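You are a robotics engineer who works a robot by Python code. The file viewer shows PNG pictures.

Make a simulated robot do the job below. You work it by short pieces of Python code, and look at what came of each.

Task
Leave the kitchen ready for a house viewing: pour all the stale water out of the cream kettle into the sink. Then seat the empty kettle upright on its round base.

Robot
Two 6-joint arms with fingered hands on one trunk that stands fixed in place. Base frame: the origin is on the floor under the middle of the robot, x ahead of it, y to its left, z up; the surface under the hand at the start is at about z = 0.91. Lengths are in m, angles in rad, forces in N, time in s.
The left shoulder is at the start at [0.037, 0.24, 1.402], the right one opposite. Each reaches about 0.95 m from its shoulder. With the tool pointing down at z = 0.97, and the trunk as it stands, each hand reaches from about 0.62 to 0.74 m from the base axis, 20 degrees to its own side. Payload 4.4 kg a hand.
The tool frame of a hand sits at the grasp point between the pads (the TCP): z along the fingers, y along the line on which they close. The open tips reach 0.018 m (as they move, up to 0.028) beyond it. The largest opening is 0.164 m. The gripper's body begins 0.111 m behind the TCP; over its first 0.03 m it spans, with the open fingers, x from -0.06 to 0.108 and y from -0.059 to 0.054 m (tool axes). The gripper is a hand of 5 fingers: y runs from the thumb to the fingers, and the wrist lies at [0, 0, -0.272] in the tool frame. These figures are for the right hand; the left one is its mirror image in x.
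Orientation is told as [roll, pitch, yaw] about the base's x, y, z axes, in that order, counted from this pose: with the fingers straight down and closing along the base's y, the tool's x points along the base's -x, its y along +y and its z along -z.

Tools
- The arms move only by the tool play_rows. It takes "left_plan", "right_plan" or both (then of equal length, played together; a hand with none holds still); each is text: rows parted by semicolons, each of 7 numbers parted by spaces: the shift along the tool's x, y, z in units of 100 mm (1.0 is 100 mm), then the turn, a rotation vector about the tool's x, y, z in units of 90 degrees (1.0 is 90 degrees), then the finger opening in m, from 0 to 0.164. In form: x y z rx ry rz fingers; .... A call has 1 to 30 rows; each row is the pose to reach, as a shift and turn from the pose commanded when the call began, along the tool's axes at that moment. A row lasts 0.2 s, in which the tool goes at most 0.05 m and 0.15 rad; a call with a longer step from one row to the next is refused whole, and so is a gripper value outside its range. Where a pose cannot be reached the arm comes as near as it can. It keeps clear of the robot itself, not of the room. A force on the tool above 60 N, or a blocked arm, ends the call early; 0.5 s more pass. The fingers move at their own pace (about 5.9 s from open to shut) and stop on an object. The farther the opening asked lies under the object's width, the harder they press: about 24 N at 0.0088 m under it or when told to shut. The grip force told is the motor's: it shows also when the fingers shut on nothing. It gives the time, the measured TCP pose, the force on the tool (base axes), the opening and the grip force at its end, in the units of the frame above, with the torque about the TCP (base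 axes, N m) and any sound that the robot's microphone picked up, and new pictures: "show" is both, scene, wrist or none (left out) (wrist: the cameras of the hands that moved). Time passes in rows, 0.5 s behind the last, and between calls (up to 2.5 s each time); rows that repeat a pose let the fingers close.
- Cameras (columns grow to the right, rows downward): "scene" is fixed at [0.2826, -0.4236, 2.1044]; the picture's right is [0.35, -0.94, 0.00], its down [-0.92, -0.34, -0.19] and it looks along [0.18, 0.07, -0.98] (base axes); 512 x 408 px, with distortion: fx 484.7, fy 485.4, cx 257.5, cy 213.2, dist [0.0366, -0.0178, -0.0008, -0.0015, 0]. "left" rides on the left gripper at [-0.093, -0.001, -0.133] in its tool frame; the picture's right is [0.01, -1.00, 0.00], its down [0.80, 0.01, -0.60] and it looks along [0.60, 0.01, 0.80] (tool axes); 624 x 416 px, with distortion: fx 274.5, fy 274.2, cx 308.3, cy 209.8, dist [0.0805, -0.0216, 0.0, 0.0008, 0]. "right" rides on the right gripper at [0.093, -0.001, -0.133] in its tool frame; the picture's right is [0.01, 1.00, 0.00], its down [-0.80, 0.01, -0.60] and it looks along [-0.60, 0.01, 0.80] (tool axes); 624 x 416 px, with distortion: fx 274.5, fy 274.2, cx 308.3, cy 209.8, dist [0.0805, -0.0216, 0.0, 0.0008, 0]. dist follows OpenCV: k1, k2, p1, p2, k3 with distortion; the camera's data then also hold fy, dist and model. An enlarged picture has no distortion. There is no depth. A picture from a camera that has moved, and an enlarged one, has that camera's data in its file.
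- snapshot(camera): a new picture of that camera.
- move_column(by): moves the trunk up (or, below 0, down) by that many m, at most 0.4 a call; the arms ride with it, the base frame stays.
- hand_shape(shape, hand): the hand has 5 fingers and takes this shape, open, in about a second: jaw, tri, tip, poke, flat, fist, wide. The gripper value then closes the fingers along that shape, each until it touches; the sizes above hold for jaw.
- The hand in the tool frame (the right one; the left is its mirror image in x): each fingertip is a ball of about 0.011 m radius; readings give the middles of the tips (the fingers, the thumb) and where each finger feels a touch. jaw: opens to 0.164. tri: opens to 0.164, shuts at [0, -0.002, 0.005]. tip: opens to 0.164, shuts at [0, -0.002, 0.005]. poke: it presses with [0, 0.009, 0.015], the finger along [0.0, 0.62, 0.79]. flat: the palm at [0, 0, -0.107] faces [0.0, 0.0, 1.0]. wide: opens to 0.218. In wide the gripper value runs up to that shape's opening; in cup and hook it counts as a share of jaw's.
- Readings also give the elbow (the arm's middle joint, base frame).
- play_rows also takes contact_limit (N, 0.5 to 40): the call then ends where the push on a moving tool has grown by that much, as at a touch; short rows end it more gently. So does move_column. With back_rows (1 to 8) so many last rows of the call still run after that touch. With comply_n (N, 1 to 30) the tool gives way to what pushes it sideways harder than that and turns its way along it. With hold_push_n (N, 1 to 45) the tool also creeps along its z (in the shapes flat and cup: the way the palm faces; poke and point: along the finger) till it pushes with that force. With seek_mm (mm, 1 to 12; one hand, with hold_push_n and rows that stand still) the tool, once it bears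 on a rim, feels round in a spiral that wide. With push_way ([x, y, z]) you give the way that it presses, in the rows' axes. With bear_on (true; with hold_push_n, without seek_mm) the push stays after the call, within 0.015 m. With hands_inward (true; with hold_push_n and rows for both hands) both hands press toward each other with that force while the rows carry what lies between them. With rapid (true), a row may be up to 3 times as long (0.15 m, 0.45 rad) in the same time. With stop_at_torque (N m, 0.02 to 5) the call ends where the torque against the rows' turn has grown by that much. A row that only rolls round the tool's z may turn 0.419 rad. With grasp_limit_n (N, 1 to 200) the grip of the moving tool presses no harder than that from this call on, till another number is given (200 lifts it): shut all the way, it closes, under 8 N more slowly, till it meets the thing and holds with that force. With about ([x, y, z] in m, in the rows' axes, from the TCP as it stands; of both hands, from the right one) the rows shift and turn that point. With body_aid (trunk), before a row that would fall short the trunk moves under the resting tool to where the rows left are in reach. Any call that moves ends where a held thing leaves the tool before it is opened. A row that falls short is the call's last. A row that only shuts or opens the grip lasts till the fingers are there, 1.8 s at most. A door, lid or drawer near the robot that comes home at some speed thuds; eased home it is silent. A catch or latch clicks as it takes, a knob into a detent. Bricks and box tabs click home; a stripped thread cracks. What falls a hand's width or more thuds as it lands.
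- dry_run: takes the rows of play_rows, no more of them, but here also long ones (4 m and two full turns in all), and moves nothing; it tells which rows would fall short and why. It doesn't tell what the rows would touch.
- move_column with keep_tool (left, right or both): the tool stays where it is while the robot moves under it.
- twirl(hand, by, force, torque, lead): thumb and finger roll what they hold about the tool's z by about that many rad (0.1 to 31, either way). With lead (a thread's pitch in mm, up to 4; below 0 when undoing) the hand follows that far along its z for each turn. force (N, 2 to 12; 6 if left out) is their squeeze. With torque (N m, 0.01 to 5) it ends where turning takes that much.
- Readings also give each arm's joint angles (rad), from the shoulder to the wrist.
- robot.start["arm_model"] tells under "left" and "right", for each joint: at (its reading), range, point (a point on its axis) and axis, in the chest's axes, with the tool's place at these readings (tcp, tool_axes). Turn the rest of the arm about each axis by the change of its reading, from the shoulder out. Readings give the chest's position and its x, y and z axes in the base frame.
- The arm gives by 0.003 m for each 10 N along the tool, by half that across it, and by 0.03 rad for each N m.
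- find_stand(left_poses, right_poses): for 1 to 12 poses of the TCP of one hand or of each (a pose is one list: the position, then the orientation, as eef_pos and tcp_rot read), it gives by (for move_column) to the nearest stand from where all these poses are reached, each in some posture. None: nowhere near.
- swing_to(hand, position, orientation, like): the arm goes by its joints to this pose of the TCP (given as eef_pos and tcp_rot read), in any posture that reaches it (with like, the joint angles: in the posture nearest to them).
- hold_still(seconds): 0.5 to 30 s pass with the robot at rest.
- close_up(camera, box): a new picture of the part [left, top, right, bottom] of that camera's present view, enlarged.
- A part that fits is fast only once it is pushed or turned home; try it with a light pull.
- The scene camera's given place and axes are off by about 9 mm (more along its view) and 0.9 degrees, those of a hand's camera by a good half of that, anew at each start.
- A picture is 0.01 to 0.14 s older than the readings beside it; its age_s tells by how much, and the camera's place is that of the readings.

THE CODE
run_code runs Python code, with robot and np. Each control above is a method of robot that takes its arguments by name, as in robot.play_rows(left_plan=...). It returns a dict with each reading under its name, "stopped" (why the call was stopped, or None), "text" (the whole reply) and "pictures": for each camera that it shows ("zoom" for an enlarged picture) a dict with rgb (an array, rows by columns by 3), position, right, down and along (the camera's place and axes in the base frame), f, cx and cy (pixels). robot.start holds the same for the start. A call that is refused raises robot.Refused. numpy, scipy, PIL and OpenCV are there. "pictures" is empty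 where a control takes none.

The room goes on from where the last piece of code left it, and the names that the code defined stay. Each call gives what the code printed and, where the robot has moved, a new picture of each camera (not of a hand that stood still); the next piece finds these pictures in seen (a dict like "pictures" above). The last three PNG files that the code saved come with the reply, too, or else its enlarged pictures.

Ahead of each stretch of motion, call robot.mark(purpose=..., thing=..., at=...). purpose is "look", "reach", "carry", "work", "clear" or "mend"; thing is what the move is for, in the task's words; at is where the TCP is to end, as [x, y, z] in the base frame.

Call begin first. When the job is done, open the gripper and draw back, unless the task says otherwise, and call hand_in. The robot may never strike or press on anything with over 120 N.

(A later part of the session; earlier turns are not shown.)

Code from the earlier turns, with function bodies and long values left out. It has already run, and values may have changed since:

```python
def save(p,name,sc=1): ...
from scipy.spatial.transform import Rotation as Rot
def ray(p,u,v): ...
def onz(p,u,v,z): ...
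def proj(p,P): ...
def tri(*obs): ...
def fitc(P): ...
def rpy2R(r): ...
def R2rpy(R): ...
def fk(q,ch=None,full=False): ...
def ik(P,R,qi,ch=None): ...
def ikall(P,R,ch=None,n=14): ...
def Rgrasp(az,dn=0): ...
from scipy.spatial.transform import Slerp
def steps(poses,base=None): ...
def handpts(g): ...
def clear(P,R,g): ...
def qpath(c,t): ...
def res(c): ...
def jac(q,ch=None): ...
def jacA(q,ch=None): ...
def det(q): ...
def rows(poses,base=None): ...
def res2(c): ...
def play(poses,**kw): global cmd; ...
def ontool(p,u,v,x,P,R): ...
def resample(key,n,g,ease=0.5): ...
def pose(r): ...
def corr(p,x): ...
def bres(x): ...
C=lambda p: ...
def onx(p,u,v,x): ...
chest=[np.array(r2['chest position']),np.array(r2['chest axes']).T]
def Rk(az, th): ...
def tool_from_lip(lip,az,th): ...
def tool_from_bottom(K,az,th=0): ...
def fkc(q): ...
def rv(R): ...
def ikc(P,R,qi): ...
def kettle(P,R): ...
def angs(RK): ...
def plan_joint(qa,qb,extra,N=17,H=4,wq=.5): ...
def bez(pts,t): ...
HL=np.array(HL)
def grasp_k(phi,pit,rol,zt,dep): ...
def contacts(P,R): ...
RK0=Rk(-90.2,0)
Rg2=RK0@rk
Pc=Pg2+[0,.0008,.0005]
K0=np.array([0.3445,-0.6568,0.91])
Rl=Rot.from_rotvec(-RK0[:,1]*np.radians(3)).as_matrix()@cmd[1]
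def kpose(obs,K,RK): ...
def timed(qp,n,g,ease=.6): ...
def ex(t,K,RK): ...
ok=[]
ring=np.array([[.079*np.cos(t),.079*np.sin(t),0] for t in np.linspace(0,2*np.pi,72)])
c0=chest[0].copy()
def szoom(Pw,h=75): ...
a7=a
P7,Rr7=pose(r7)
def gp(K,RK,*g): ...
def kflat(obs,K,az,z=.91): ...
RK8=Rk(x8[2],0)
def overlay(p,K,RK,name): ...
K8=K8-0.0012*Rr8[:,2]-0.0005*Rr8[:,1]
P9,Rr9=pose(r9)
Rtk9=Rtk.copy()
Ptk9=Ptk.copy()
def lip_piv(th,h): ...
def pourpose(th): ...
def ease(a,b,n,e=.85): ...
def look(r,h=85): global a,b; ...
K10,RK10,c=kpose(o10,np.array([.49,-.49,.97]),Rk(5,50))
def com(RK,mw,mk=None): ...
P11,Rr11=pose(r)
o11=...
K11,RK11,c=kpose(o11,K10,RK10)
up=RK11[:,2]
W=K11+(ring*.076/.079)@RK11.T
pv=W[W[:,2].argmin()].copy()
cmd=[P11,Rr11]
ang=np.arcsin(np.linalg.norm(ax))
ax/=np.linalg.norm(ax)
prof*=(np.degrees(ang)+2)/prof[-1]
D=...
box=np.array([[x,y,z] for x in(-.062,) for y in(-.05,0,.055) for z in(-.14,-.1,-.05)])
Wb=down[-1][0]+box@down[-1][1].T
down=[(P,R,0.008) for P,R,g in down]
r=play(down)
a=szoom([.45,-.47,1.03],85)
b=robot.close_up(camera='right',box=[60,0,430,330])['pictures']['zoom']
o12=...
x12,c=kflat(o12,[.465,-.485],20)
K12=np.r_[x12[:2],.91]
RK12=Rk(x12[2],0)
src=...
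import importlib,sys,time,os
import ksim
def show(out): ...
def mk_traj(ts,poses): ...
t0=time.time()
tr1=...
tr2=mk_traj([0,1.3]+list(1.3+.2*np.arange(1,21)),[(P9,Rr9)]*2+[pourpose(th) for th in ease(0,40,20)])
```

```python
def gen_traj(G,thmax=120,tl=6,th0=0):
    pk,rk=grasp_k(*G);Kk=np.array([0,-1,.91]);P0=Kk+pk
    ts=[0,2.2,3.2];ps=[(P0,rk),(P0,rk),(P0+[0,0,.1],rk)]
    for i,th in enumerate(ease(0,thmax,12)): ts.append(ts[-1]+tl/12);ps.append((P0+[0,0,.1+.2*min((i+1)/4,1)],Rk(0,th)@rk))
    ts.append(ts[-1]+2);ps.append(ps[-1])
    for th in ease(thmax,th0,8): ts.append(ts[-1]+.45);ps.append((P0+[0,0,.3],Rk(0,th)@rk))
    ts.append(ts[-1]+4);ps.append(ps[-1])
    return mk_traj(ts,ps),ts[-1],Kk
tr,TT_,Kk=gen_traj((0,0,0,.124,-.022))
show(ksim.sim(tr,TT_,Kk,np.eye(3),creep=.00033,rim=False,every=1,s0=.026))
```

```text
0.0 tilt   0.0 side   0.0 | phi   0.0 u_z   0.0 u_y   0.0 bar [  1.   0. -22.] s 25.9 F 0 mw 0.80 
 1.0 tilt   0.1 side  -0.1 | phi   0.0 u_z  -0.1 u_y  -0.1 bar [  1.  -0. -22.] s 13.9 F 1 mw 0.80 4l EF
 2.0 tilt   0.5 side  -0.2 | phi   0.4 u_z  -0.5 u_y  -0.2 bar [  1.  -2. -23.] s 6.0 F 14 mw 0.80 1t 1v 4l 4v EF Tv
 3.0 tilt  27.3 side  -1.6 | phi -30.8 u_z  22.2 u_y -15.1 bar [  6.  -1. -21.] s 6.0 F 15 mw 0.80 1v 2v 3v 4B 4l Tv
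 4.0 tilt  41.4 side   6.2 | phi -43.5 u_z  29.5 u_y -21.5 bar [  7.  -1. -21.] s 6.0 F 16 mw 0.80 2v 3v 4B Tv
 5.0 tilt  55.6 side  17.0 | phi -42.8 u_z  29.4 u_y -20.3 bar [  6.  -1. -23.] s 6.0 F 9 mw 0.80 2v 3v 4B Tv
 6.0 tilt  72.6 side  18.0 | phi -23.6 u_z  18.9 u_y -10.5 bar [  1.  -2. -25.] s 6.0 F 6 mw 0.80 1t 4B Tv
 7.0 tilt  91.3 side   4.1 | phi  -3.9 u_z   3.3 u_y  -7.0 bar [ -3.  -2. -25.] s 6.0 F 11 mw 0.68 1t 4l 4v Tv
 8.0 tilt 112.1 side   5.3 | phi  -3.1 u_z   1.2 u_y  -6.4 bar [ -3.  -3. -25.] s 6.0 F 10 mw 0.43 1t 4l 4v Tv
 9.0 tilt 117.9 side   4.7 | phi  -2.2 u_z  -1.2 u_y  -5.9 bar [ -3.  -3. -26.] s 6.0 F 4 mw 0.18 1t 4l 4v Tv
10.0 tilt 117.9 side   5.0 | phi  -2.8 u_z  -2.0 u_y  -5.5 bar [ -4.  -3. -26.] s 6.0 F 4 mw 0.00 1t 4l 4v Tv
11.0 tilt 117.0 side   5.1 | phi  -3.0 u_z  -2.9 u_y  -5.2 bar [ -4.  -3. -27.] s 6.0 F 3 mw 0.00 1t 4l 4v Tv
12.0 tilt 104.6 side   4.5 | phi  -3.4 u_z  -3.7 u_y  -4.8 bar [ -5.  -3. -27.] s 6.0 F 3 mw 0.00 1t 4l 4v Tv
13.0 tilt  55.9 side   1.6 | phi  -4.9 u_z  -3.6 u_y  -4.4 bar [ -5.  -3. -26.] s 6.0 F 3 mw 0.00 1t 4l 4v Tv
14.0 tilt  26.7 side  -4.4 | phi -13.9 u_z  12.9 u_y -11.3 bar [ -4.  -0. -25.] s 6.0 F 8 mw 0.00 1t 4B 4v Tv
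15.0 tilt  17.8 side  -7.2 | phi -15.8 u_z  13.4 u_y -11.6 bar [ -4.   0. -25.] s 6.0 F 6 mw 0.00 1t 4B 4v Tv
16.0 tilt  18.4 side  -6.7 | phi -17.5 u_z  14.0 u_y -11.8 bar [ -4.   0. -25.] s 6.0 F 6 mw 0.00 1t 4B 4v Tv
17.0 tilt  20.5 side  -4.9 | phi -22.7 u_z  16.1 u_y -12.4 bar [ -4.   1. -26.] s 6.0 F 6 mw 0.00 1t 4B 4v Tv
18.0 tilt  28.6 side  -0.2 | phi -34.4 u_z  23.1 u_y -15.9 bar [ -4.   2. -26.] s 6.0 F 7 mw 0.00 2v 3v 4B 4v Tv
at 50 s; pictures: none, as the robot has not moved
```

```python
def minclear(G,s_):
    pk,rk=grasp_k(*G);HP,HR=ksim.hand(s_);Q=pk+HP@rk.T
    W=Q[:,:,None,:]-ksim.A;u=np.clip((W*ksim.D).sum(-1)/ksim.DD,0,1);d=np.linalg.norm(W-u[...,None]*ksim.D,axis=-1)-HR[:,:,None]-.011
    pb=np.hypot(Q[...,0],Q[...,1])-HR-np.interp(Q[...,2],[0,.145,.215],[.079,.0715,.058]);pb[Q[...,2]>.235]=1
    return min(d.min(),pb.min())
def quick(G,hold=4,**kw):
    ss=np.arange(.012,.05,.002);cl=[minclear(G,x) for x in ss];i=int(np.argmax(np.minimum(cl,0)))
    if cl[i]<-.002: return None
    pk,rk=grasp_k(*G);Kk=np.array([0,-1,.91]);P0=Kk+pk;tc=(ss[i]-.006)/.014*.8+.2
    tr=mk_traj([0,tc,tc+.8],[(P0,rk),(P0,rk),(P0+[0,0,.1],rk)])
    o=ksim.sim(tr,tc+.8+hold,Kk,np.eye(3),creep=.00033,rim=False,every=.4,s0=ss[i],**kw)
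    return o
rng=np.random.default_rng(1);RES=[];t0=time.time()
while time.time()-t0<80:
    G=(rng.uniform(-90,110),rng.uniform(-20,60),rng.uniform(-25,25),rng.uniform(.09,.165),rng.uniform(-.035,.002))
    o=quick(G,3)
    if o is None: continue
    RES.append((999 if o[-1]['con']=='DROPPED' or 'E' in o[-1]['con'] else np.degrees(np.arccos(o[-1]['RK'][2,2])),G,o))
RES.sort(key=lambda x:x[0]);print(len(RES))
for v_,G,o in RES[:25]: print(np.round(G,3));show(o[-1:])
```

```text
186
[-48.001  59.335  11.321   0.155  -0.033]
 4.8 tilt   4.2 side   1.9 | phi -58.4 u_z -55.3 u_y  -7.2 bar [-24.  -8.  -6.] s 12.0 F 23 mw 0.80 4v Tt Tv
[-57.501  35.69   16.299   0.138  -0.014]
 5.2 tilt  10.2 side  -8.2 | phi -70.2 u_z -41.0 u_y -20.3 bar [-12.  -3.  -3.] s 21.7 F 27 mw 0.80 3v 4v Tt Tv
[-77.631 -12.561  23.159   0.147  -0.022]
 4.8 tilt  11.8 side   4.0 | phi -42.9 u_z  22.9 u_y -26.7 bar [-14.   4. -44.] s 6.0 F 7 mw 0.80 4B 4v Tt Tv
[42.88  -7.15  -2.904  0.123 -0.012]
 5.2 tilt  12.9 side -11.6 | phi   0.4 u_z  12.6 u_y  -8.7 bar [  2.  -2. -24.] s 6.0 F 9 mw 0.80 1t 1v 4B 4l Tv
[ 13.214 -10.731   6.174   0.148  -0.012]
 4.8 tilt  14.5 side -10.2 | phi   4.7 u_z  20.9 u_y -15.7 bar [-19.   6. -30.] s 6.7 F 23 mw 0.80 1t 2t 2v 3v 4B 4v Tv
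[-52.947  46.139  15.045   0.115  -0.022]
 4.8 tilt  14.6 side   4.0 | phi -47.7 u_z -32.8 u_y -19.0 bar [  7. -15. -36.] s 12.0 F 25 mw 0.80 4l Tv
[-74.851 -15.353  14.139   0.148  -0.023]
 4.4 tilt  15.1 side   0.8 | phi -61.1 u_z  23.2 u_y -25.4 bar [-14.   6. -42.] s 6.0 F 8 mw 0.80 4l 4v Tt Tv
[-81.054  45.666 -13.154   0.15   -0.011]
 4.8 tilt  17.2 side  -3.0 | phi -67.9 u_z -42.1 u_y  -7.7 bar [-25.  -2.   4.] s 17.6 F 25 mw 0.80 3v 4v Tt Tv
[ 33.846 -18.327  22.46    0.138  -0.017]
 5.2 tilt  18.8 side  -6.0 | phi  36.9 u_z  37.1 u_y -16.9 bar [ -8.   4. -34.] s 7.6 F 24 mw 0.80 1t 2t 2v 4B 4l Tv
[ -5.762 -11.526   6.658   0.119  -0.008]
 4.8 tilt  19.2 side  -3.3 | phi -22.2 u_z  27.0 u_y -16.6 bar [ -0.   3. -20.] s 10.2 F 24 mw 0.80 2v 3v 4B 4v Tv
[ 2.485  1.142 23.299  0.12  -0.027]
 6.0 tilt  20.0 side   3.5 | phi   7.2 u_z  18.5 u_y -18.5 bar [-26.  11. -31.] s 12.9 F 23 mw 0.80 2t 4B 4v Tt Tv
[-33.24  -11.384  11.757   0.116  -0.034]
 4.0 tilt  20.8 side   4.0 | phi -44.0 u_z  28.4 u_y -21.5 bar [-14.   8. -39.] s 6.0 F 6 mw 0.80 4B 4v Tt Tv
[-39.684  -2.879  21.607   0.136  -0.019]
 5.2 tilt  21.7 side  13.5 | phi -37.4 u_z  24.5 u_y -20.8 bar [-16.   7. -36.] s 6.0 F 11 mw 0.80 4B 4v Tt Tv
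[ 10.761 -18.662  -0.321   0.163  -0.024]
 6.4 tilt  22.1 side  -2.9 | phi -13.8 u_z  39.2 u_y  -7.0 bar [-24.   7. -38.] s 17.6 F 36 mw 0.80 2t 2v 4B Tt Tv
[-27.47    0.417  12.305   0.117  -0.032]
 4.0 tilt  22.7 side   6.6 | phi -35.9 u_z  20.6 u_y -19.7 bar [-19.   7. -37.] s 6.0 F 7 mw 0.80 4B 4v Tt Tv
[ 7.041 10.104  6.155  0.127 -0.034]
 5.6 tilt  24.0 side  -0.9 | phi -12.2 u_z  12.9 u_y -12.9 bar [-27.   6. -32.] s 6.0 F 10 mw 0.80 2t 4B 4v Tt Tv
[43.046 -7.908 12.834  0.134 -0.015]
 5.6 tilt  24.9 side -11.5 | phi  25.6 u_z  32.1 u_y -15.9 bar [ -7.   5. -24.] s 11.3 F 23 mw 0.80 1t 1v 2v 4B 4l Tv
[15.076 11.554  9.275  0.136 -0.027]
 5.6 tilt  26.3 side  -3.1 | phi  -2.2 u_z  14.1 u_y -14.7 bar [-11.   1. -26.] s 6.0 F 20 mw 0.80 1t 4B 4v Tv
[ -4.47  -10.198  23.291   0.142  -0.004]
 5.6 tilt  27.4 side   0.9 | phi  15.5 u_z  37.6 u_y -17.9 bar [-18.  11. -25.] s 17.6 F 39 mw 0.80 2t 2v 3v 4B Tt Tv
[-57.703   8.899  17.453   0.116  -0.026]
 4.8 tilt  27.5 side   6.7 | phi -41.2 u_z  13.9 u_y -31.8 bar [-15.   1. -47.] s 6.0 F 5 mw 0.80 4B 4v Tt Tv
[-63.275  44.48    5.294   0.106  -0.009]
 4.8 tilt  28.2 side   5.8 | phi -40.0 u_z -19.3 u_y -19.4 bar [ 13. -11. -21.] s 18.2 F 22 mw 0.80 4l Tv
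[46.237 33.082  9.072  0.116  0.001]
 4.8 tilt  28.4 side   1.9 | phi  21.9 u_z  -7.8 u_y   4.8 bar [ 7.  1. -4.] s 19.7 F 23 mw 0.80 1t 1v 2v 4l Tv
[-12.574  -0.271   7.563   0.132  -0.007]
 4.8 tilt  28.7 side   0.5 | phi -18.3 u_z  26.8 u_y -16.7 bar [ -8.   5. -23.] s 10.9 F 22 mw 0.80 2v 3v 4B 4v Tv
[18.472  9.463 18.307  0.159 -0.012]
 5.6 tilt  29.2 side  -0.7 | phi   6.4 u_z  19.7 u_y -18.0 bar [-26.  11. -31.] s 13.2 F 23 mw 0.80 2t 4B 4v Tt Tv
[ -2.833  -5.656 -23.151   0.148  -0.032]
 5.2 tilt  30.0 side  -1.3 | phi -23.7 u_z  34.9 u_y  13.0 bar [-10. -13. -49.] s 10.1 F 7 mw 0.80 2t 4B Tt
at 50 s; pictures: none, as the robot has not moved
```

```python
src2='''
import os
os.environ['OMP_NUM_THREADS']='1';os.environ['OPENBLAS_NUM_THREADS']='1'
import numpy as np,ksim,sys,time,pickle
from scipy.spatial.transform import Rotation as Rot,Slerp
def Rgrasp(az,dn=0):
    az=np.radians(az);dn=np.radians(dn)
    z=np.array([np.cos(az)*np.cos(dn),np.sin(az)*np.cos(dn),-np.sin(dn)])
    y=np.array([np.sin(az),-np.cos(az),0]);return np.c_[np.cross(y,z),y,z]
def grasp_k(phi,pit,rol,zt,dep,dy=0):
    R=Rgrasp(phi,pit)@Rot.from_euler('z',rol,degrees=True).as_matrix()
    return np.array([-.1222,0,zt])-dep*R[:,2]-dy*R[:,1],R
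def Rk(az,th): return Rot.from_euler('ZY',[az,th],degrees=True).as_matrix()
def ease(a,b,n,e=.85):
    u=np.arange(1,n+1)/n;return a+(b-a)*(u-e*np.sin(2*np.pi*u)/(2*np.pi))
def mk_traj(ts,poses):
    Pk=np.array([p[0] for p in poses]);sl=Slerp(ts,Rot.from_matrix([p[1] for p in poses]))
    tt=np.arange(0,ts[-1]+1e-6,.01);Rs=sl(np.minimum(tt,ts[-1])).as_matrix();Ps=np.c_[[np.interp(tt,ts,Pk[:,i]) for i in range(3)]].T
    def f(t):
        i=min(int(round(t/.01)),len(tt)-1);return Ps[i],Rs[i]
    return f
def clr(pk,rk,s_):
    HP,HR=ksim.hand(s_);Q=pk+HP@rk.T
    W=Q[:,:,None,:]-ksim.A;u=np.clip((W*ksim.D).sum(-1)/ksim.DD,0,1);d=np.linalg.norm(W-u[...,None]*ksim.D,axis=-1)-HR[:,:,None]-.011
    pb=np.hypot(Q[...,0],Q[...,1])-HR-np.interp(Q[...,2],[0,.145,.215],[.079,.0715,.058]);pb[Q[...,2]>.235]=1
    return np.minimum(d.min((1,2)),pb.min(1))
def run(G,full=True,hold=3,**kw):
    pk,rk=grasp_k(*G) if len(G)>2 else G
    for s0 in np.arange(.012,.04,.003):
        if clr(pk,rk,s0).min()>-.002: break
    else: return None
    Kk=np.array([0,-1,.91]);P0=Kk+pk;tc=(s0-.006)/.014*.8+.2
    ts=[0,tc,tc+.8,tc+.8+hold];ps=[(P0,rk),(P0,rk),(P0+[0,0,.1],rk),(P0+[0,0,.15],rk)]
    if full:
        for i,th in enumerate(ease(0,120,12)): ts.append(ts[-1]+.5);ps.append((P0+[0,0,.15+.15*min((i+1)/4,1)],Rk(0,th)@rk))
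        ts.append(ts[-1]+2.5);ps.append(ps[-1])
        for th in ease(120,0,8): ts.append(ts[-1]+.45);ps.append((P0+[0,0,.3],Rk(0,th)@rk))
        ts.append(ts[-1]+5);ps.append(ps[-1])
    kw.setdefault('creep',.00033)
    o=ksim.sim(mk_traj(ts,ps),ts[-1],Kk,np.eye(3),rim=False,every=.5,s0=s0,**kw)
    if o[-1]['con']=='DROPPED' or 'E' in o[-1]['con']: return 999,o
    return max(np.degrees(Rot.from_matrix(x['R'].T@x['RK']@rk).magnitude()) for x in o),o
if __name__=='__main__':
    seed=int(sys.argv[1]);rng=np.random.default_rng(seed);t0=time.time();RES=[]
    while time.time()-t0<float(sys.argv[2]):
        G=(rng.uniform(-100,110),rng.uniform(-20,85),rng.uniform(-45,45),rng.uniform(.10,.185),rng.uniform(-.04,.002),rng.uniform(-.012,.012))
        q=run(G,False,2.5)
        if q is None: continue
        f=run(G)[0] if q[0]<30 else 999
        RES.append((f,q[0],G))
    pickle.dump(RES,open('res%d.pk'%seed,'wb'))
'''
open('ksearch.py','w').write(src2)
import subprocess,pickle
pr=[subprocess.Popen([sys.executable,'ksearch.py',str(i),'420']) for i in(1,2)]
time.sleep(100);print([p_.poll() for p_ in pr])
```

```text
[None, None]
at 50 s; pictures: none, as the robot has not moved
```

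```python
time.sleep(110);print([p_.poll() for p_ in pr])
```

```text
[None, None]
at 50 s; pictures: none, as the robot has not moved
```

```python
time.sleep(110);print([p_.poll() for p_ in pr])
```

```text
[None, None]
at 50 s; pictures: none, as the robot has not moved
```

```python
for p_ in pr: p_.wait(timeout=110)
import ksearch
RES=sorted(sum([pickle.load(open('res%d.pk'%i,'rb')) for i in(1,2)],[]),key=lambda x:(x[0],x[1]));print(len(RES))
for f,q_,G in RES[:30]: print(round(f,1),round(q_,1),np.round(G,3))
```

```text
1747
15.8 14.3 [ 14.091 -12.014  14.69    0.136  -0.014  -0.01 ]
16.7 15.9 [ 16.503 -13.021  19.972   0.155  -0.013  -0.003]
17.3 14.0 [  6.852 -15.019  27.392   0.15   -0.018   0.003]
17.8 17.3 [  2.67  -10.282  12.398   0.165  -0.016  -0.005]
17.9 16.9 [-0.109 -3.078 24.274  0.149 -0.027 -0.007]
19.7 18.3 [ 16.444 -12.738  10.683   0.128  -0.01   -0.009]
19.9 19.9 [14.319 -6.874 11.377  0.153 -0.008  0.003]
20.4 20.4 [ 26.325 -15.038  16.917   0.16   -0.013  -0.002]
21.1 20.3 [18.681 -6.464 25.979  0.157 -0.024  0.006]
21.9 21.4 [ 3.54  -5.45  11.182  0.136 -0.012 -0.005]
22.0 21.0 [21.248 -5.903 14.733  0.159 -0.021  0.001]
22.0 8.0 [ -6.083 -17.6    15.391   0.144  -0.013   0.001]
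23.5 15.1 [-72.086  44.768  39.891   0.103  -0.008  -0.004]
24.2 22.1 [ 11.181 -10.029   7.675   0.119  -0.017  -0.009]
24.7 23.5 [16.026  3.355 27.354  0.161 -0.018 -0.003]
26.9 26.4 [ 11.639 -11.116   7.057   0.136  -0.003   0.009]
28.4 28.0 [32.485 -8.159 18.578  0.151 -0.015 -0.005]
30.6 26.6 [-0.488  0.266  3.83   0.161 -0.035  0.011]
31.3 27.8 [12.301 -4.866  6.658  0.15  -0.02  -0.005]
31.3 20.6 [ 3.509  1.636 10.688  0.149 -0.035 -0.004]
34.6 6.8 [ -5.144 -11.058  20.96    0.16   -0.025   0.005]
36.1 25.8 [48.506 35.028 -4.638  0.11  -0.012  0.011]
36.8 27.3 [ 12.051 -16.873  14.269   0.182  -0.02   -0.007]
37.9 21.1 [-1.105  1.907  9.252  0.15  -0.034 -0.001]
38.0 27.0 [ 8.374 -7.834 11.114  0.166 -0.014  0.01 ]
39.6 29.1 [18.839 -1.395 23.692  0.179 -0.019  0.   ]
39.6 19.3 [-11.814 -12.707  26.609   0.133  -0.013  -0.004]
43.1 29.4 [-0.104 11.143  7.155  0.132 -0.035  0.001]
43.7 29.0 [-10.383  -3.734   4.553   0.13   -0.007  -0.008]
45.1 27.1 [ 0.914 13.714  8.447  0.13  -0.026  0.001]
at 50 s; pictures: none, as the robot has not moved
```

```python
for f,q_,G in RES[:5]+RES[12:13]:
    print(np.round(G,3));show(ksearch.run(G)[1][::3])
```

```text
6 bar [-13.   7. -32.] s 6.7 F 25 mw 0.57 1t 2t 2v 4B 4l 4v Tv
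10.5 tilt 129.3 side   4.6 | phi  24.2 u_z  25.9 u_y -20.7 bar [-13.   6. -32.] s 6.3 F 23 mw 0.20 1t 2t 4B 4l 4v Tv
12.0 tilt 130.1 side   4.7 | phi  23.6 u_z  24.8 u_y -21.2 bar [-14.   5. -33.] s 6.0 F 21 mw 0.00 1t 2t 4B 4l 4v Tv
13.5 tilt 129.0 side   4.4 | phi  23.2 u_z  23.7 u_y -21.6 bar [-14.   5. -33.] s 6.0 F 22 mw 0.00 1t 2t 4B 4l 4v Tv
15.0 tilt  87.4 side   0.8 | phi  22.6 u_z  23.0 u_y -21.6 bar [-15.   5. -33.] s 6.0 F 22 mw 0.00 1t 2t 4B 4l 4v Tv
16.5 tilt  17.6 side  -5.2 | phi  22.0 u_z  23.5 u_y -21.4 bar [-15.   6. -33.] s 6.0 F 21 mw 0.00 1t 2t 4B 4l 4v Tv
18.0 tilt  11.7 side  -6.1 | phi  22.6 u_z  24.2 u_y -21.5 bar [-15.   6. -34.] s 6.0 F 21 mw 0.00 1t 2t 4B 4l 4v Tv
19.5 tilt  12.2 side  -6.4 | phi  23.2 u_z  24.6 u_y -21.6 bar [-15.   6. -34.] s 6.0 F 18 mw 0.00 1t 2t 4B 4l 4v Tv
21.0 tilt  12.6 side  -6.7 | phi  23.6 u_z  25.0 u_y -21.6 bar [-15.   6. -34.] s 6.0 F 18 mw 0.00 1t 2t 4B 4l 4v Tv
[  6.852 -15.019  27.392   0.15   -0.018   0.003]
 0.0 tilt   0.3 side  -0.0 | phi  13.4 u_z  15.3 u_y -26.3 bar [-21.  13. -24.] s 29.9 F 1 mw 0.80 4v
 1.5 tilt   0.8 side   0.7 | phi  14.7 u_z  14.5 u_y -25.8 bar [-22.   9. -28.] s 17.3 F 17 mw 0.80 4v EF Tt Tv
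 3.0 tilt  11.4 side   2.2 | phi  20.1 u_z  25.7 u_y -20.7 bar [-19.  11. -32.] s 11.6 F 21 mw 0.80 2t 4B 4v Tt Tv
 4.5 tilt  13.6 side   1.2 | phi  23.2 u_z  28.1 u_y -20.5 bar [-15.  10. -32.] s 10.1 F 22 mw 0.80 2t 2v 4B 4v Tt Tv
 6.0 tilt  18.7 side  -0.8 | phi  26.8 u_z  30.4 u_y -20.5 bar [-13.   8. -33.] s 7.9 F 22 mw 0.80 1t 2t 2v 4B 4v Tv
 7.5 tilt  46.0 side  -3.8 | phi  27.5 u_z  30.4 u_y -20.3 bar [-12.   7. -33.] s 7.1 F 24 mw 0.80 1t 2t 2v 4B 4l 4v Tv
 9.0 tilt  96.8 side  -5.7 | phi  25.8 u_z  29.0 u_y -20.7 bar [-12.   7. -32.] s 6.8 F 23 mw 0.65 1t 2t 2v 4B 4l 4v Tv
10.5 tilt 127.9 side  -5.4 | phi  24.7 u_z  27.4 u_y -20.7 bar [-13.   6. -32.] s 6.0 F 23 mw 0.28 1t 2t 4B 4l 4v Tv
12.0 tilt 131.3 side  -5.6 | phi  24.1 u_z  26.0 u_y -21.0 bar [-13.   5. -32.] s 6.0 F 21 mw 0.00 1t 2t 4B 4l 4v Tv
13.5 tilt 129.9 side  -5.7 | phi  23.4 u_z  24.6 u_y -21.3 bar [-14.   5. -33.] s 6.0 F 19 mw 0.00 1t 2t 4B 4l 4v Tv
15.0 tilt 104.7 side  -5.8 | phi  22.7 u_z  23.6 u_y -21.5 bar [-15.   5. -33.] s 6.0 F 21 mw 0.00 1t 2t 4B 4l 4v Tv
16.5 tilt  25.6 side   0.3 | phi  22.2 u_z  23.6 u_y -21.3 bar [-15.   6. -33.] s 6.0 F 20 mw 0.00 1t 2t 4B 4l 4v Tv
18.0 tilt   9.9 side   1.3 | phi  23.0 u_z  24.4 u_y -21.5 bar [-15.   6. -33.] s 6.0 F 22 mw 0.00 1t 2t 4B 4l 4v Tv
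19.5 tilt  10.4 side   0.8 | phi  23.8 u_z  24.9 u_y -21.6 bar [-15.   6. -34.] s 6.0 F 22 mw 0.00 1t 2t 4B 4l 4v Tv
21.0 tilt  10.8 side   0.5 | phi  24.4 u_z  25.4 u_y -21.7 bar [-14.   6. -34.] s 6.0 F 22 mw 0.00 1t 2t 4B 4l 4v Tv
[  2.67  -10.282  12.398   0.165  -0.016  -0.005]
 0.0 tilt   0.2 side   0.1 | phi   4.9 u_z  10.5 u_y -12.1 bar [-37.   4. -22.] s 23.9 F -1 mw 0.80 Tt Tv
 1.5 tilt  10.2 side  -3.4 | phi   0.9 u_z  19.6 u_y -15.7 bar [-28.  11. -32.] s 15.1 F 14 mw 0.80 2t 4B Tt
 3.0 tilt  12.6 side  -3.3 | phi  -3.0 u_z  21.8 u_y -16.4 bar [-25.  12. -31.] s 13.4 F 22 mw 0.80 2t 2v 4B 4v Tt Tv
 4.5 tilt  12.1 side  -2.6 | phi  -4.9 u_z  21.4 u_y -16.0 bar [-25.  11. -31.] s 12.5 F 24 mw 0.80 2t 2v 4B 4v Tt Tv
 6.0 tilt  16.6 side  -0.5 | phi  -6.6 u_z  20.7 u_y -15.6 bar [-24.  10. -31.] s 11.3 F 23 mw 0.80 2t 2v 4B 4v Tt Tv
 7.5 tilt  49.5 side   8.3 | phi  -7.5 u_z  18.5 u_y -14.8 bar [-24.   9. -30.] s 10.4 F 23 mw 0.80 2t 2v 3v 4B 4v Tt Tv
 9.0 tilt  93.2 side   4.4 | phi   0.5 u_z  10.0 u_y -12.7 bar [-25.   5. -28.] s 8.1 F 16 mw 0.65 1t 2t 4v Tv
10.5 tilt 114.8 side   8.1 | phi  -5.8 u_z   7.0 u_y -10.1 bar [-26.   3. -28.] s 6.0 F 12 mw 0.27 1t 4v Tv
12.0 tilt 113.3 side   8.3 | phi  -7.1 u_z   3.5 u_y  -9.1 bar [-27.   2. -27.] s 6.0 F 9 mw 0.00 1t 4v Tv
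13.5 tilt 108.7 side   7.3 | phi  -6.8 u_z  -1.2 u_y  -8.5 bar [-28.   1. -26.] s 6.0 F 7 mw 0.00 1t 4v Tv
15.0 tilt  65.5 side  10.4 | phi  -7.1 u_z  -3.3 u_y  -7.7 bar [-29.  -0. -26.] s 6.0 F 8 mw 0.00 1t 4v Tv
16.5 tilt   4.4 side  -0.2 | phi  -3.0 u_z   7.3 u_y -13.2 bar [-27.   4. -31.] s 6.0 F 5 mw 0.00 2t 4B 4v Tv
18.0 tilt   1.6 side  -1.0 | phi  -4.8 u_z   8.9 u_y -13.0 bar [-27.   4. -31.] s 6.0 F 5 mw 0.00 2t 4B 4v Tv
19.5 tilt   0.5 side  -0.5 | phi  -6.6 u_z  10.3 u_y -12.7 bar [-26.   4. -31.] s 6.0 F 6 mw 0.00 2t 4B 4v Tv
21.0 tilt   1.2 side  -0.1 | phi  -8.5 u_z  11.5 u_y -12.5 bar [-26.   5. -31.] s 6.0 F 7 mw 0.00 2t 4B 4v Tv
[-0.109 -3.078 24.274  0.149 -0.027 -0.007]
 0.0 tilt   0.3 side   0.3 | phi   1.3 u_z   3.2 u_y -23.9 bar [-21.   2. -29.] s 14.9 F 6 mw 0.80 4v Tv
 1.5 tilt  15.1 side   7.2 | phi   8.1 u_z  16.0 u_y -15.6 bar [-21.   5. -30.] s 6.8 F 20 mw 0.80 1t 2t 4B 4v Tv
 3.0 tilt  16.1 side   5.8 | phi   9.3 u_z  17.8 u_y -16.6 bar [-21.   5. -31.] s 6.0 F 23 mw 0.80 1t 2t 4B 4v Tv
 4.5 tilt  16.9 side   4.8 | phi  10.6 u_z  18.8 u_y -17.2 bar [-20.   5. -31.] s 6.0 F 24 mw 0.80 1t 2t 4B 4v Tv
 6.0 tilt  30.6 side   2.7 | phi  11.9 u_z  19.5 u_y -17.5 bar [-20.   6. -31.] s 6.0 F 25 mw 0.80 1t 2t 3v 4B 4v Tv
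 7.5 tilt  75.1 side  -2.1 | phi  11.1 u_z  18.2 u_y -17.6 bar [-20.   6. -30.] s 6.0 F 24 mw 0.79 1t 2t 3v 4B 4v Tv
 9.0 tilt 118.3 side  -5.4 | phi   8.9 u_z  15.3 u_y -16.9 bar [-20.   5. -30.] s 6.0 F 20 mw 0.44 1t 2t 4B 4v Tv
10.5 tilt 129.4 side  -5.4 | phi   6.0 u_z  12.8 u_y -16.1 bar [-21.   4. -30.] s 6.0 F 17 mw 0.06 1t 4B 4v Tv
12.0 tilt 126.8 side  -4.9 | phi   3.8 u_z  10.2 u_y -15.3 bar [-23.   4. -30.] s 6.0 F 14 mw 0.00 1t 4B 4v Tv
13.5 tilt 119.2 side  -2.6 | phi   0.3 u_z   7.3 u_y -14.1 bar [-24.   3. -30.] s 6.0 F 8 mw 0.00 1t 4B 4v Tv
15.0 tilt  52.6 side  10.4 | phi  -1.6 u_z   6.2 u_y -12.6 bar [-25.   2. -30.] s 6.0 F 8 mw 0.00 1t 4v Tv
16.5 tilt  12.6 side  11.4 | phi  -0.9 u_z   8.3 u_y -13.0 bar [-25.   3. -31.] s 6.0 F 6 mw 0.00 1t 2t 4B 4v Tv
18.0 tilt  12.5 side  11.2 | phi  -0.8 u_z   9.3 u_y -13.2 bar [-25.   4. -30.] s 6.0 F 8 mw 0.00 1t 2t 4B 4v Tv
19.5 tilt  13.0 side  11.3 | phi  -1.0 u_z  10.2 u_y -13.1 bar [-25.   4. -30.] s 6.0 F 9 mw 0.00 1t 2t 4B 4v Tv
21.0 tilt  13.5 side  11.5 | phi  -1.4 u_z  11.0 u_y -13.0 bar [-25.   4. -30.] s 6.0 F 10 mw 0.00 1t 2t 4B 4v Tv
[-72.086  44.768  39.891   0.103  -0.008  -0.004]
 0.0 tilt   0.4 side   0.1 | phi -75.6 u_z -44.6 u_y -27.5 bar [ 12. -14. -24.] s 26.9 F -3 mw 0.80 3v TB
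 1.5 tilt   4.2 side  -1.1 | phi -71.7 u_z -44.3 u_y -30.9 bar [ 10. -18. -23.] s 22.7 F 28 mw 0.80 3v EF Tv
 3.0 tilt  10.1 side  -6.6 | phi -64.5 u_z -46.7 u_y -33.7 bar [  9. -19. -23.] s 22.7 F 33 mw 0.80 3v Tt Tv
 4.5 tilt  13.3 side  -6.8 | phi -63.8 u_z -45.9 u_y -36.5 bar [ 13. -19. -23.] s 22.7 F 29 mw 0.80 3v Tt Tv
 6.0 tilt  22.5 side  -3.4 | phi -61.2 u_z -42.0 u_y -42.3 bar [ 16. -22. -21.] s 22.2 F 25 mw 0.80 2l 2v 3v Tt Tv
 7.5 tilt  54.1 side  -0.3 | phi -60.3 u_z -42.4 u_y -42.5 bar [ 17. -22. -20.] s 21.7 F 23 mw 0.80 2v 3v Tt Tv
 9.0 tilt  90.3 side  -0.9 | phi -73.4 u_z -57.2 u_y -25.3 bar [ 17. -15. -27.] s 19.5 F 20 mw 0.65 2v TB Tv
10.5 tilt 116.3 side   1.6 | phi -72.4 u_z -60.3 u_y -23.2 bar [ 15. -14. -29.] s 18.4 F 23 mw 0.28 2v TB Tt Tv
12.0 tilt 119.0 side  -0.2 | phi -71.7 u_z -61.4 u_y -22.4 bar [ 14. -13. -31.] s 18.0 F 24 mw 0.00 2l 2v 3v TB Tt Tv
13.5 tilt 118.5 side  -2.1 | phi -71.4 u_z -62.0 u_y -21.9 bar [ 14. -13. -32.] s 17.9 F 24 mw 0.00 2l 2v 3v TB Tl Tt Tv
15.0 tilt  88.7 side -14.0 | phi -71.1 u_z -61.5 u_y -22.1 bar [ 14. -13. -32.] s 17.9 F 25 mw 0.00 2l 2v 3v TB Tl Tv
16.5 tilt  20.6 side -14.8 | phi -72.2 u_z -57.2 u_y -26.0 bar [ 15. -15. -32.] s 17.9 F 31 mw 0.00 2l 2v 3v TB Tt Tv
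18.0 tilt  14.1 side -12.7 | phi -73.7 u_z -55.1 u_y -27.9 bar [ 16. -17. -31.] s 17.9 F 33 mw 0.00 2l 2v 3v Tl Tt Tv
19.5 tilt  15.2 side -13.1 | phi -73.0 u_z -55.1 u_y -28.9 bar [ 17. -18. -32.] s 17.9 F 36 mw 0.00 2v 3l 3v Tl Tt Tv
21.0 tilt  15.6 side -12.7 | phi -72.9 u_z -54.6 u_y -29.7 bar [ 18. -19. -32.] s 17.9 F 34 mw 0.00 2v 3l 3v Tl Tt Tv
at 50 s; pictures: none, as the robot has not moved
```

```python
o=ksearch.run(RES[0][2])[1]
oa=o[22];show([o[8],oa,o[-1]]);Rtk=oa['R'].T@oa['RK'];Ptk=oa['R'].T@(oa['K']-oa['P'])
def gp(K,RK,*g):
    pk,rk=ksearch.grasp_k(*g);return K+RK@pk,RK@rk
for dz in(-.2,-.1,0,.09):
    chest[0]=c0+[0,0,dz]
    for G in [(14,-12,16,.14,-.014,-.008),(5,-12,18,.145,-.016,-.005)]:
        P,R=gp(K12,RK12,*G);print(dz,G,'wrist',(P-.272*R[:,2]).round(3),[(q.round(2),fk(q,full=True)[2][3].round(2)) for q in ikall(P,R,n=10)])
chest[0]=c0
for az in(-40,-20,0,20):
    q=np.array([0.5,.8,0,1.5,1.2,-1.5,1.5]);print('az',az)
    for th in(120,105,90,70,50,30,15):
        P,R=tool_from_lip([0.67,-0.38,0.97+0.207*max(np.cos(np.radians(th)),0)],az,th);q,e=ikc(P,R,q);print('  ',th,P.round(3),q.round(2),round(e,4),det(q).round(4))
for az in(-90,-75,-60,-45,-20,0):
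    P,R=tool_from_bottom([0.643,-0.676,0.935],az,8);print('base',az,(P-.272*R[:,2]).round(3),[q.round(2) for q in ikall(P,R,n=8)])
```

```text
4.0 tilt  10.5 side  -3.4 | phi  11.6 u_z  22.2 u_y -16.1 bar [ -9.   3. -24.] s 8.9 F 24 mw 0.80 1t 4B 4l 4v Tv
11.0 tilt 124.4 side   7.7 | phi  12.9 u_z  18.3 u_y -17.7 bar [-14.   5. -27.] s 8.8 F 24 mw 0.14 1t 4B 4v Tv
22.0 tilt   4.4 side  -2.6 | phi   7.8 u_z  15.7 u_y -16.5 bar [-20.   4. -30.] s 6.0 F 19 mw 0.00 1t 2t 4B 4v Tv
-0.2 (14, -12, 16, 0.14, -0.014, -0.008) wrist [ 0.15  -0.675  0.994] [(array([-1.  ,  1.73,  0.  ,  1.65,  0.95,  1.39,  2.33]), array([-0.03, -0.59,  1.26])), (array([-1.  ,  1.73,  0.  ,  1.65, -2.19, -1.39, -0.81]), array([-0.03, -0.59,  1.26]))]
-0.2 (5, -12, 18, 0.145, -0.016, -0.005) wrist [ 0.129 -0.638  1.   ] []
-0.1 (14, -12, 16, 0.14, -0.014, -0.008) wrist [ 0.15  -0.675  0.994] [(array([-0.58,  1.18,  0.  ,  1.45,  0.31,  1.19,  2.65]), array([-0.09, -0.56,  1.18])), (array([-0.58,  1.18,  0.  ,  1.45, -2.84, -1.19, -0.49]), array([-0.09, -0.56,  1.18]))]
-0.1 (5, -12, 18, 0.145, -0.016, -0.005) wrist [ 0.129 -0.638  1.   ] [(array([-0.71,  1.22,  0.  ,  1.62, -2.6 , -1.05, -0.69]), array([-0.11, -0.56,  1.21])), (array([-0.71,  1.22,  0.  ,  1.62,  0.54,  1.05,  2.45]), array([-0.11, -0.56,  1.21]))]
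0 (14, -12, 16, 0.14, -0.014, -0.008) wrist [ 0.15  -0.675  0.994] [(array([-0.36,  0.9 ,  0.  ,  1.13, -0.03,  1.34,  2.74]), array([-0.06, -0.52,  1.18]))]
0 (5, -12, 18, 0.145, -0.016, -0.005) wrist [ 0.129 -0.638  1.   ] [(array([-0.48,  0.9 ,  0.  ,  1.32,  0.13,  1.13,  2.63]), array([-0.1 , -0.51,  1.2 ]))]
0.09 (14, -12, 16, 0.14, -0.014, -0.008) wrist [ 0.15  -0.675  0.994] []
0.09 (5, -12, 18, 0.145, -0.016, -0.005) wrist [ 0.129 -0.638  1.   ] []
az -40
   120 [ 0.701 -0.402  1.154] [ 1.4   0.61  0.    0.18  0.53 -1.76  2.39] 0.0208 -0.0
   105 [ 0.663 -0.371  1.158] [ 0.98  0.59  0.    1.14  0.59 -2.01  2.71] 0.0028 -0.0457
   90 [ 0.627 -0.34   1.148] [ 0.73  0.51  0.    1.66  0.42 -2.01  2.81] 0.0145 -0.0389
   70 [ 0.583 -0.303  1.188] [ 0.56  0.15  0.    2.09 -0.26 -2.01  2.54] 0.0206 -0.0227
   50 [ 0.549 -0.275  1.202] [ 0.33 -0.39  0.    2.29 -0.85 -1.51  2.14] 0.0 -0.0132
   30 [ 0.531 -0.26   1.187] [ 0.03 -0.4   0.    2.3  -0.73 -0.93  2.14] 0.0586 -0.0104
   15 [ 0.528 -0.257  1.159] [-0.19 -0.4   0.    2.04 -1.51 -0.3   2.98] 0.0581 -0.0063
az -20
   120 [ 0.707 -0.39   1.154] [ 1.42  0.57  0.    0.18  0.47 -1.78  2.07] 0.0334 -0.0
   105 [ 0.661 -0.374  1.158] [ 0.99  0.6   0.    1.09  0.64 -2.01  2.35] 0.0031 -0.0451
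   90 [ 0.616 -0.357  1.148] [ 0.69  0.63  0.    1.69  0.65 -1.98  2.54] 0.0 -0.0371
   70 [ 0.562 -0.338  1.188] [ 0.47  0.66  0.    2.2   0.51 -1.92  2.67] 0.0 -0.0182
   50 [ 0.521 -0.323  1.202] [ 0.2   0.43  0.    2.51  0.07 -1.71  2.47] 0.0 -0.0094
   30 [ 0.498 -0.315  1.187] [-0.21 -0.05  0.    2.51 -0.21 -0.93  2.07] 0.0042 -0.0073
   15 [ 0.495 -0.313  1.159] [-0.4  -0.15  0.    2.32 -0.19 -0.29  1.99] 0.0 -0.0042
az 0
   120 [ 0.708 -0.377  1.154] [ 1.43  0.53  0.    0.18  0.4  -1.81  1.76] 0.039 -0.0
   105 [ 0.659 -0.377  1.158] [ 1.02  0.61  0.    1.01  0.65 -2.01  1.97] 0.0046 -0.0437
   90 [ 0.611 -0.377  1.148] [ 0.66  0.75  0.    1.62  0.88 -1.89  2.2 ] 0.0 -0.0387
   70 [ 0.554 -0.377  1.188] [ 0.29  1.15  0.    2.11  1.07 -1.39  2.49] 0.0 -0.0164
   50 [ 0.51  -0.377  1.202] [-0.16  1.51  0.    2.37  0.61 -0.76  3.  ] 0.0142 -0.0038
   30 [ 0.486 -0.377  1.187] [-0.4   1.03  0.    2.4  -0.1  -0.57  3.  ] 0.0224 -0.0053
   15 [ 0.482 -0.377  1.159] [-0.44  0.66  0.    2.26 -0.48 -0.22  3.  ] 0.0258 -0.0037
az 20
   120 [ 0.705 -0.364  1.154] [ 1.45  0.49  0.    0.18  0.32 -1.82  1.44] 0.0369 -0.0
   105 [ 0.659 -0.381  1.158] [ 1.49  0.58  0.    0.03  0.44 -1.71  1.31] 0.0357 0.0113
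   90 [ 0.614 -0.398  1.148] [ 1.42  0.69  0.    0.03  0.65 -1.66  1.14] 0.1027 0.0109
   70 [ 0.56  -0.417  1.188] [ 1.33  0.9   0.    0.03  1.03 -1.7   0.84] 0.1702 0.0097
   50 [ 0.519 -0.432  1.202] [ 1.05  1.04  0.    0.03  1.62 -1.75  0.45] 0.2036 0.0087
   30 [ 0.496 -0.44   1.187] [ 0.72  0.96  0.    0.03  2.26 -1.79  0.04] 0.1965 0.0092
   15 [ 0.493 -0.442  1.159] [ 0.57  0.82  0.    0.03  2.61 -1.83 -0.22] 0.1638 0.01
base -90 [ 0.614 -0.331  1.047] []
base -75 [ 0.526 -0.35   1.047] [array([0.44, 0.3 , 0.  , 1.05, 1.64, 1.19, 0.51])]
base -60 [ 0.445 -0.391  1.047] [array([0.2 , 0.39, 0.  , 1.35, 1.72, 0.92, 0.5 ]), array([ 0.2 ,  0.39,  0.  ,  1.35, -1.42, -0.92, -2.64])]
base -45 [ 0.378 -0.452  1.047] [array([0.02, 0.54, 0.  , 1.48, 1.74, 0.67, 0.68]), array([ 0.02,  0.54,  0.  ,  1.48, -1.4 , -0.67, -2.46])]
base -20 [ 0.309 -0.585  1.047] [array([-0.12,  0.82,  0.  ,  1.34,  0.91,  0.44,  1.86]), array([-0.11,  0.82,  0.  ,  1.34, -2.23, -0.44, -1.28])]
base 0 [ 0.298 -0.705  1.047] [array([0.04, 0.92, 0.  , 0.86, 0.06, 0.88, 2.8 ])]
at 50 s; pictures: none, as the robot has not moved
```

```python
src3='''
import ksearch,ksim,numpy as np,sys,time,pickle
from ksearch import *
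h0=ksim.hand
def variant(i):
    g=np.random.default_rng(100+i);dr=g.uniform(-.001,.0012);dt_=g.uniform(-.001,.0012)
    def hand(s):
        P,R=h0(s);R=R+dr;R[4]+=dt_-dr;return P,R
    mw=g.uniform(.55,.95)
    return hand,dict(mu=g.uniform(.5,1.1),creep=g.uniform(.00026,.0005),back=bool(i%2),mw=mw,mk=1.45-mw),g.normal(0,.0012,3)
def ev(G,ids):
    sc=[]
    for i in ids:
        ksim.hand,kw,dp=variant(i);pk,rk=grasp_k(*G);q=run((pk+dp,rk),True,2,**kw)
        sc.append(50 if q is None else min(q[0],70))
    ksim.hand=h0
    return sc
if __name__=='__main__':
    seed=int(sys.argv[1]);rng=np.random.default_rng(seed);t0=time.time();RES=[]
    mu=np.array([14,-13,17,.145,-.017,-.004]);sd=np.array([7,1.5,5,.011,.005,.004])
    for gen in range(6):
        pop=[]
        for k in range(14):
            G=mu+sd*rng.normal(size=6)*(k>0);G[1]=max(G[1],-14)
            sc=ev(G,range(gen*3,gen*3+3));pop.append((np.mean(sc),G,sc,gen))
        pop.sort(key=lambda x:x[0]);RES+=pop
        el=np.array([p[1] for p in pop[:5]]);mu=el.mean(0);sd=.6*sd+.4*el.std(0)
        pickle.dump((RES,mu,sd),open('opt%d.pk'%seed,'wb'))
'''
open('kopt.py','w').write(src3)
pr=[subprocess.Popen([sys.executable,'kopt.py',str(i)]) for i in(1,2)]
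time.sleep(115);print([p_.poll() for p_ in pr])
```

```text
[None, None]
at 50 s; pictures: none, as the robot has not moved
```

```python
for dz in(0,.05,.09):
  chest[0]=c0+[0,0,dz]
  for az in(-30,-10):
    for lx in(.62,.66,.70):
      out=[]
      for th in(100,110,118):
        P,R=tool_from_lip([lx,-0.36,0.945],az,th);q,e=ikc(P,R,[.8,.6,0,1.2,.6,-1.9,2.2]);out.append('%d: q4 %.2f q6 %.2f q7 %.2f e %.3f'%(th,q[3],q[5],q[6],e))
      print(dz,az,lx,' | '.join(out))
chest[0]=c0
time.sleep(90)
```

```text
0 -30 0.62 100: q4 1.61 q6 -2.01 q7 2.71 e 0.021 | 110: q4 1.19 q6 -2.01 q7 2.58 e 0.023 | 118: q4 0.74 q6 -2.01 q7 2.42 e 0.004
0 -30 0.66 100: q4 1.41 q6 -2.01 q7 2.63 e 0.006 | 110: q4 0.97 q6 -1.99 q7 2.50 e 0.000 | 118: q4 0.18 q6 -1.75 q7 2.25 e 0.005
0 -30 0.7 100: q4 1.21 q6 -1.94 q7 2.56 e 0.000 | 110: q4 0.60 q6 -1.83 q7 2.38 e 0.000 | 118: q4 0.18 q6 -1.69 q7 2.26 e 0.034
0 -10 0.62 100: q4 1.57 q6 -2.01 q7 2.38 e 0.013 | 110: q4 1.08 q6 -2.01 q7 2.19 e 0.028 | 118: q4 0.61 q6 -2.01 q7 2.04 e 0.002
0 -10 0.66 100: q4 1.38 q6 -2.01 q7 2.29 e 0.001 | 110: q4 0.89 q6 -2.00 q7 2.13 e 0.000 | 118: q4 0.18 q6 -1.77 q7 1.93 e 0.015
0 -10 0.7 100: q4 1.17 q6 -1.93 q7 2.20 e 0.000 | 110: q4 0.42 q6 -1.79 q7 1.99 e 0.000 | 118: q4 0.18 q6 -1.71 q7 1.95 e 0.043
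0.05 -30 0.62 100: q4 1.58 q6 -2.01 q7 2.67 e 0.000 | 110: q4 1.20 q6 -2.00 q7 2.57 e 0.000 | 118: q4 0.75 q6 -1.94 q7 2.41 e 0.000
0.05 -30 0.66 100: q4 1.40 q6 -1.94 q7 2.60 e 0.000 | 110: q4 0.95 q6 -1.91 q7 2.48 e 0.000 | 118: q4 0.18 q6 -1.68 q7 2.24 e 0.007
0.05 -30 0.7 100: q4 1.19 q6 -1.86 q7 2.54 e 0.000 | 110: q4 0.57 q6 -1.74 q7 2.36 e 0.000 | 118: q4 0.18 q6 -1.61 q7 2.25 e 0.036
0.05 -10 0.62 100: q4 1.55 q6 -1.98 q7 2.33 e 0.000 | 110: q4 1.13 q6 -2.01 q7 2.19 e 0.004 | 118: q4 0.61 q6 -1.93 q7 2.03 e 0.000
0.05 -10 0.66 100: q4 1.37 q6 -1.93 q7 2.25 e 0.000 | 110: q4 0.87 q6 -1.91 q7 2.11 e 0.000 | 118: q4 0.18 q6 -1.70 q7 1.93 e 0.016
0.05 -10 0.7 100: q4 1.15 q6 -1.85 q7 2.18 e 0.000 | 110: q4 0.36 q6 -1.69 q7 1.96 e 0.000 | 118: q4 0.18 q6 -1.64 q7 1.94 e 0.045
0.09 -30 0.62 100: q4 1.56 q6 -1.93 q7 2.63 e 0.000 | 110: q4 1.18 q6 -1.93 q7 2.54 e 0.000 | 118: q4 0.70 q6 -1.86 q7 2.38 e 0.000
0.09 -30 0.66 100: q4 1.37 q6 -1.87 q7 2.58 e 0.000 | 110: q4 0.92 q6 -1.83 q7 2.45 e 0.000 | 118: q4 0.18 q6 -1.61 q7 2.23 e 0.011
0.09 -30 0.7 100: q4 1.16 q6 -1.78 q7 2.52 e 0.000 | 110: q4 0.49 q6 -1.65 q7 2.34 e 0.000 | 118: q4 0.18 q6 -1.55 q7 2.25 e 0.039
0.09 -10 0.62 100: q4 1.52 q6 -1.91 q7 2.29 e 0.000 | 110: q4 1.11 q6 -1.95 q7 2.17 e 0.000 | 118: q4 0.54 q6 -1.84 q7 2.01 e 0.000
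0.09 -10 0.66 100: q4 1.34 q6 -1.86 q7 2.22 e 0.000 | 110: q4 0.83 q6 -1.84 q7 2.08 e 0.000 | 118: q4 0.18 q6 -1.64 q7 1.92 e 0.020
0.09 -10 0.7 100: q4 1.12 q6 -1.78 q7 2.15 e 0.000 | 110: q4 0.18 q6 -1.54 q7 1.91 e 0.001 | 118: q4 0.18 q6 -1.58 q7 1.93 e 0.048
at 50 s; pictures: none, as the robot has not moved
```

```python
time.sleep(115);print([p_.poll() for p_ in pr])
```

```text
[None, None]
at 50 s; pictures: none, as the robot has not moved
```

```python
time.sleep(115);print([p_.poll() for p_ in pr])
```

```text
[0, 0]
at 50 s; pictures: none, as the robot has not moved
```

```python
time.sleep(100);print([p_.poll() for p_ in pr])
for i in(1,2):
    R_,mu_,sd_=pickle.load(open('opt%d.pk'%i,'rb'));print(len(R_),mu_,sd_)
    for g_ in range(6):
        for x in [x for x in R_ if x[3]==g_][:3]: print(g_,x[1],np.round(x[2],1))
```

```text
[0, 0]
84 [ 12.9729 -13.3113  14.4518   0.1361  -0.0135  -0.0051] [2.3886 0.4562 0.9113 0.0041 0.0016 0.002 ]
0 [ 13.4957 -14.      16.5087   0.1461  -0.0168  -0.006 ] [13.3 10.3 14.3]
0 [ 14.    -13.     17.      0.145  -0.017  -0.004] [12.6 11.5 16.1]
0 [ 10.2413 -12.1283  18.8229   0.1482  -0.0169  -0.0018] [17.4 10.1 15. ]
1 [ 14.0544 -12.6765  16.605    0.1416  -0.016   -0.0047] [16.5 13.7 12.9]
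1 [ 16.7187 -13.1897  15.6974   0.1455  -0.015   -0.0083] [16.4 13.7 13.6]
1 [ 18.3949 -13.3965  12.4111   0.1335  -0.0174   0.0002] [17.6 14.8 15.4]
2 [ 16.4035 -12.8572  14.9418   0.1411  -0.0161  -0.0054] [14.8 14.6 13.8]
2 [ 20.1647 -14.      15.0678   0.1294  -0.0126  -0.0048] [14.2 15.1 14.4]
2 [ 14.6913 -13.0399  13.9333   0.1416  -0.017   -0.0028] [17.3 13.7 14.6]
3 [ 15.8275 -14.      14.7315   0.1367  -0.012   -0.0077] [14.8 13.4 16. ]
3 [ 15.6844 -13.0445  14.6733   0.137   -0.0146  -0.0052] [14.9 13.9 16.5]
3 [ 14.8766 -13.8259  12.7616   0.1358  -0.0162  -0.0027] [16.3 14.1 16.1]
4 [ 10.9812 -13.7266  14.4808   0.14    -0.0138  -0.0067] [14.2 14.7 13. ]
4 [ 12.3512 -13.5365  13.9709   0.1432  -0.0126  -0.0066] [13.4 15.2 13.6]
4 [ 13.1341 -13.0925  14.3347   0.1455  -0.014   -0.0025] [14.1 15.5 12.8]
5 [ 12.1314 -13.2392  15.0501   0.1344  -0.0132  -0.0081] [13.3 13.2 13.5]
5 [  9.7581 -13.8778  13.8102   0.1356  -0.0113  -0.0022] [13.6 13.9 13.9]
5 [ 12.6528 -13.3116  14.5062   0.1394  -0.0132  -0.005 ] [13.5 14.8 13.6]
84 [  8.3735 -13.9713  19.5389   0.1482  -0.0156  -0.0053] [2.9274 0.2776 1.9772 0.0047 0.002  0.0016]
0 [ 11.6982 -14.      19.2748   0.1439  -0.0143  -0.0064] [12.  11.2 15.5]
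0 [ 14.    -13.     17.      0.145  -0.017  -0.004] [12.6 11.5 16.1]
0 [ 14.8878 -14.      21.2073   0.1471  -0.0153  -0.0024] [14.2 11.9 16.6]
1 [ 12.2175 -14.      17.3984   0.1441  -0.016   -0.002 ] [15.4 11.7 10.8]
1 [  8.9538 -13.2614  20.53     0.1422  -0.0145  -0.0032] [15.7 11.6 12.2]
1 [ 14.7988 -13.4704  16.7919   0.1577  -0.0113  -0.003 ] [15.7 12.9 13.5]
2 [ 12.045  -14.      21.6228   0.1607  -0.0147  -0.0063] [10.6 10.7 11.6]
2 [ 10.4369 -14.      21.9193   0.1488  -0.0176  -0.008 ] [12.6 11.3 10.3]
2 [ 13.637  -13.331   19.0101   0.1503  -0.0141  -0.0027] [12.6 12.5 10.9]
3 [ 10.7671 -13.5168  20.4802   0.1498  -0.0149  -0.0052] [11.8 10.1 14.5]
3 [ 11.1142 -13.2994  17.6964   0.1355  -0.017   -0.0035] [13.3 11.8 14.3]
3 [  7.414  -14.      20.3429   0.139   -0.0136  -0.0082] [13.3 12.1 15.9]
4 [ 10.8221 -13.9318  18.4382   0.144   -0.0126  -0.008 ] [10.3 14.4 12. ]
4 [  6.9433 -14.      23.2019   0.153   -0.0188  -0.0013] [13.2 13.2 11.7]
4 [ 11.9886 -14.      20.2005   0.1478  -0.0128  -0.0052] [12.3 15.  12. ]
5 [  3.4038 -14.      19.773    0.1464  -0.0169  -0.0062] [ 9.3 10.  12.4]
5 [ 10.1473 -13.8566  19.333    0.1485  -0.0149  -0.0051] [ 9.9 12.5  9.8]
5 [ 12.5305 -14.      19.9687   0.1534  -0.0168  -0.0053] [10.2 12.4 10.8]
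at 50 s; pictures: none, as the robot has not moved
```

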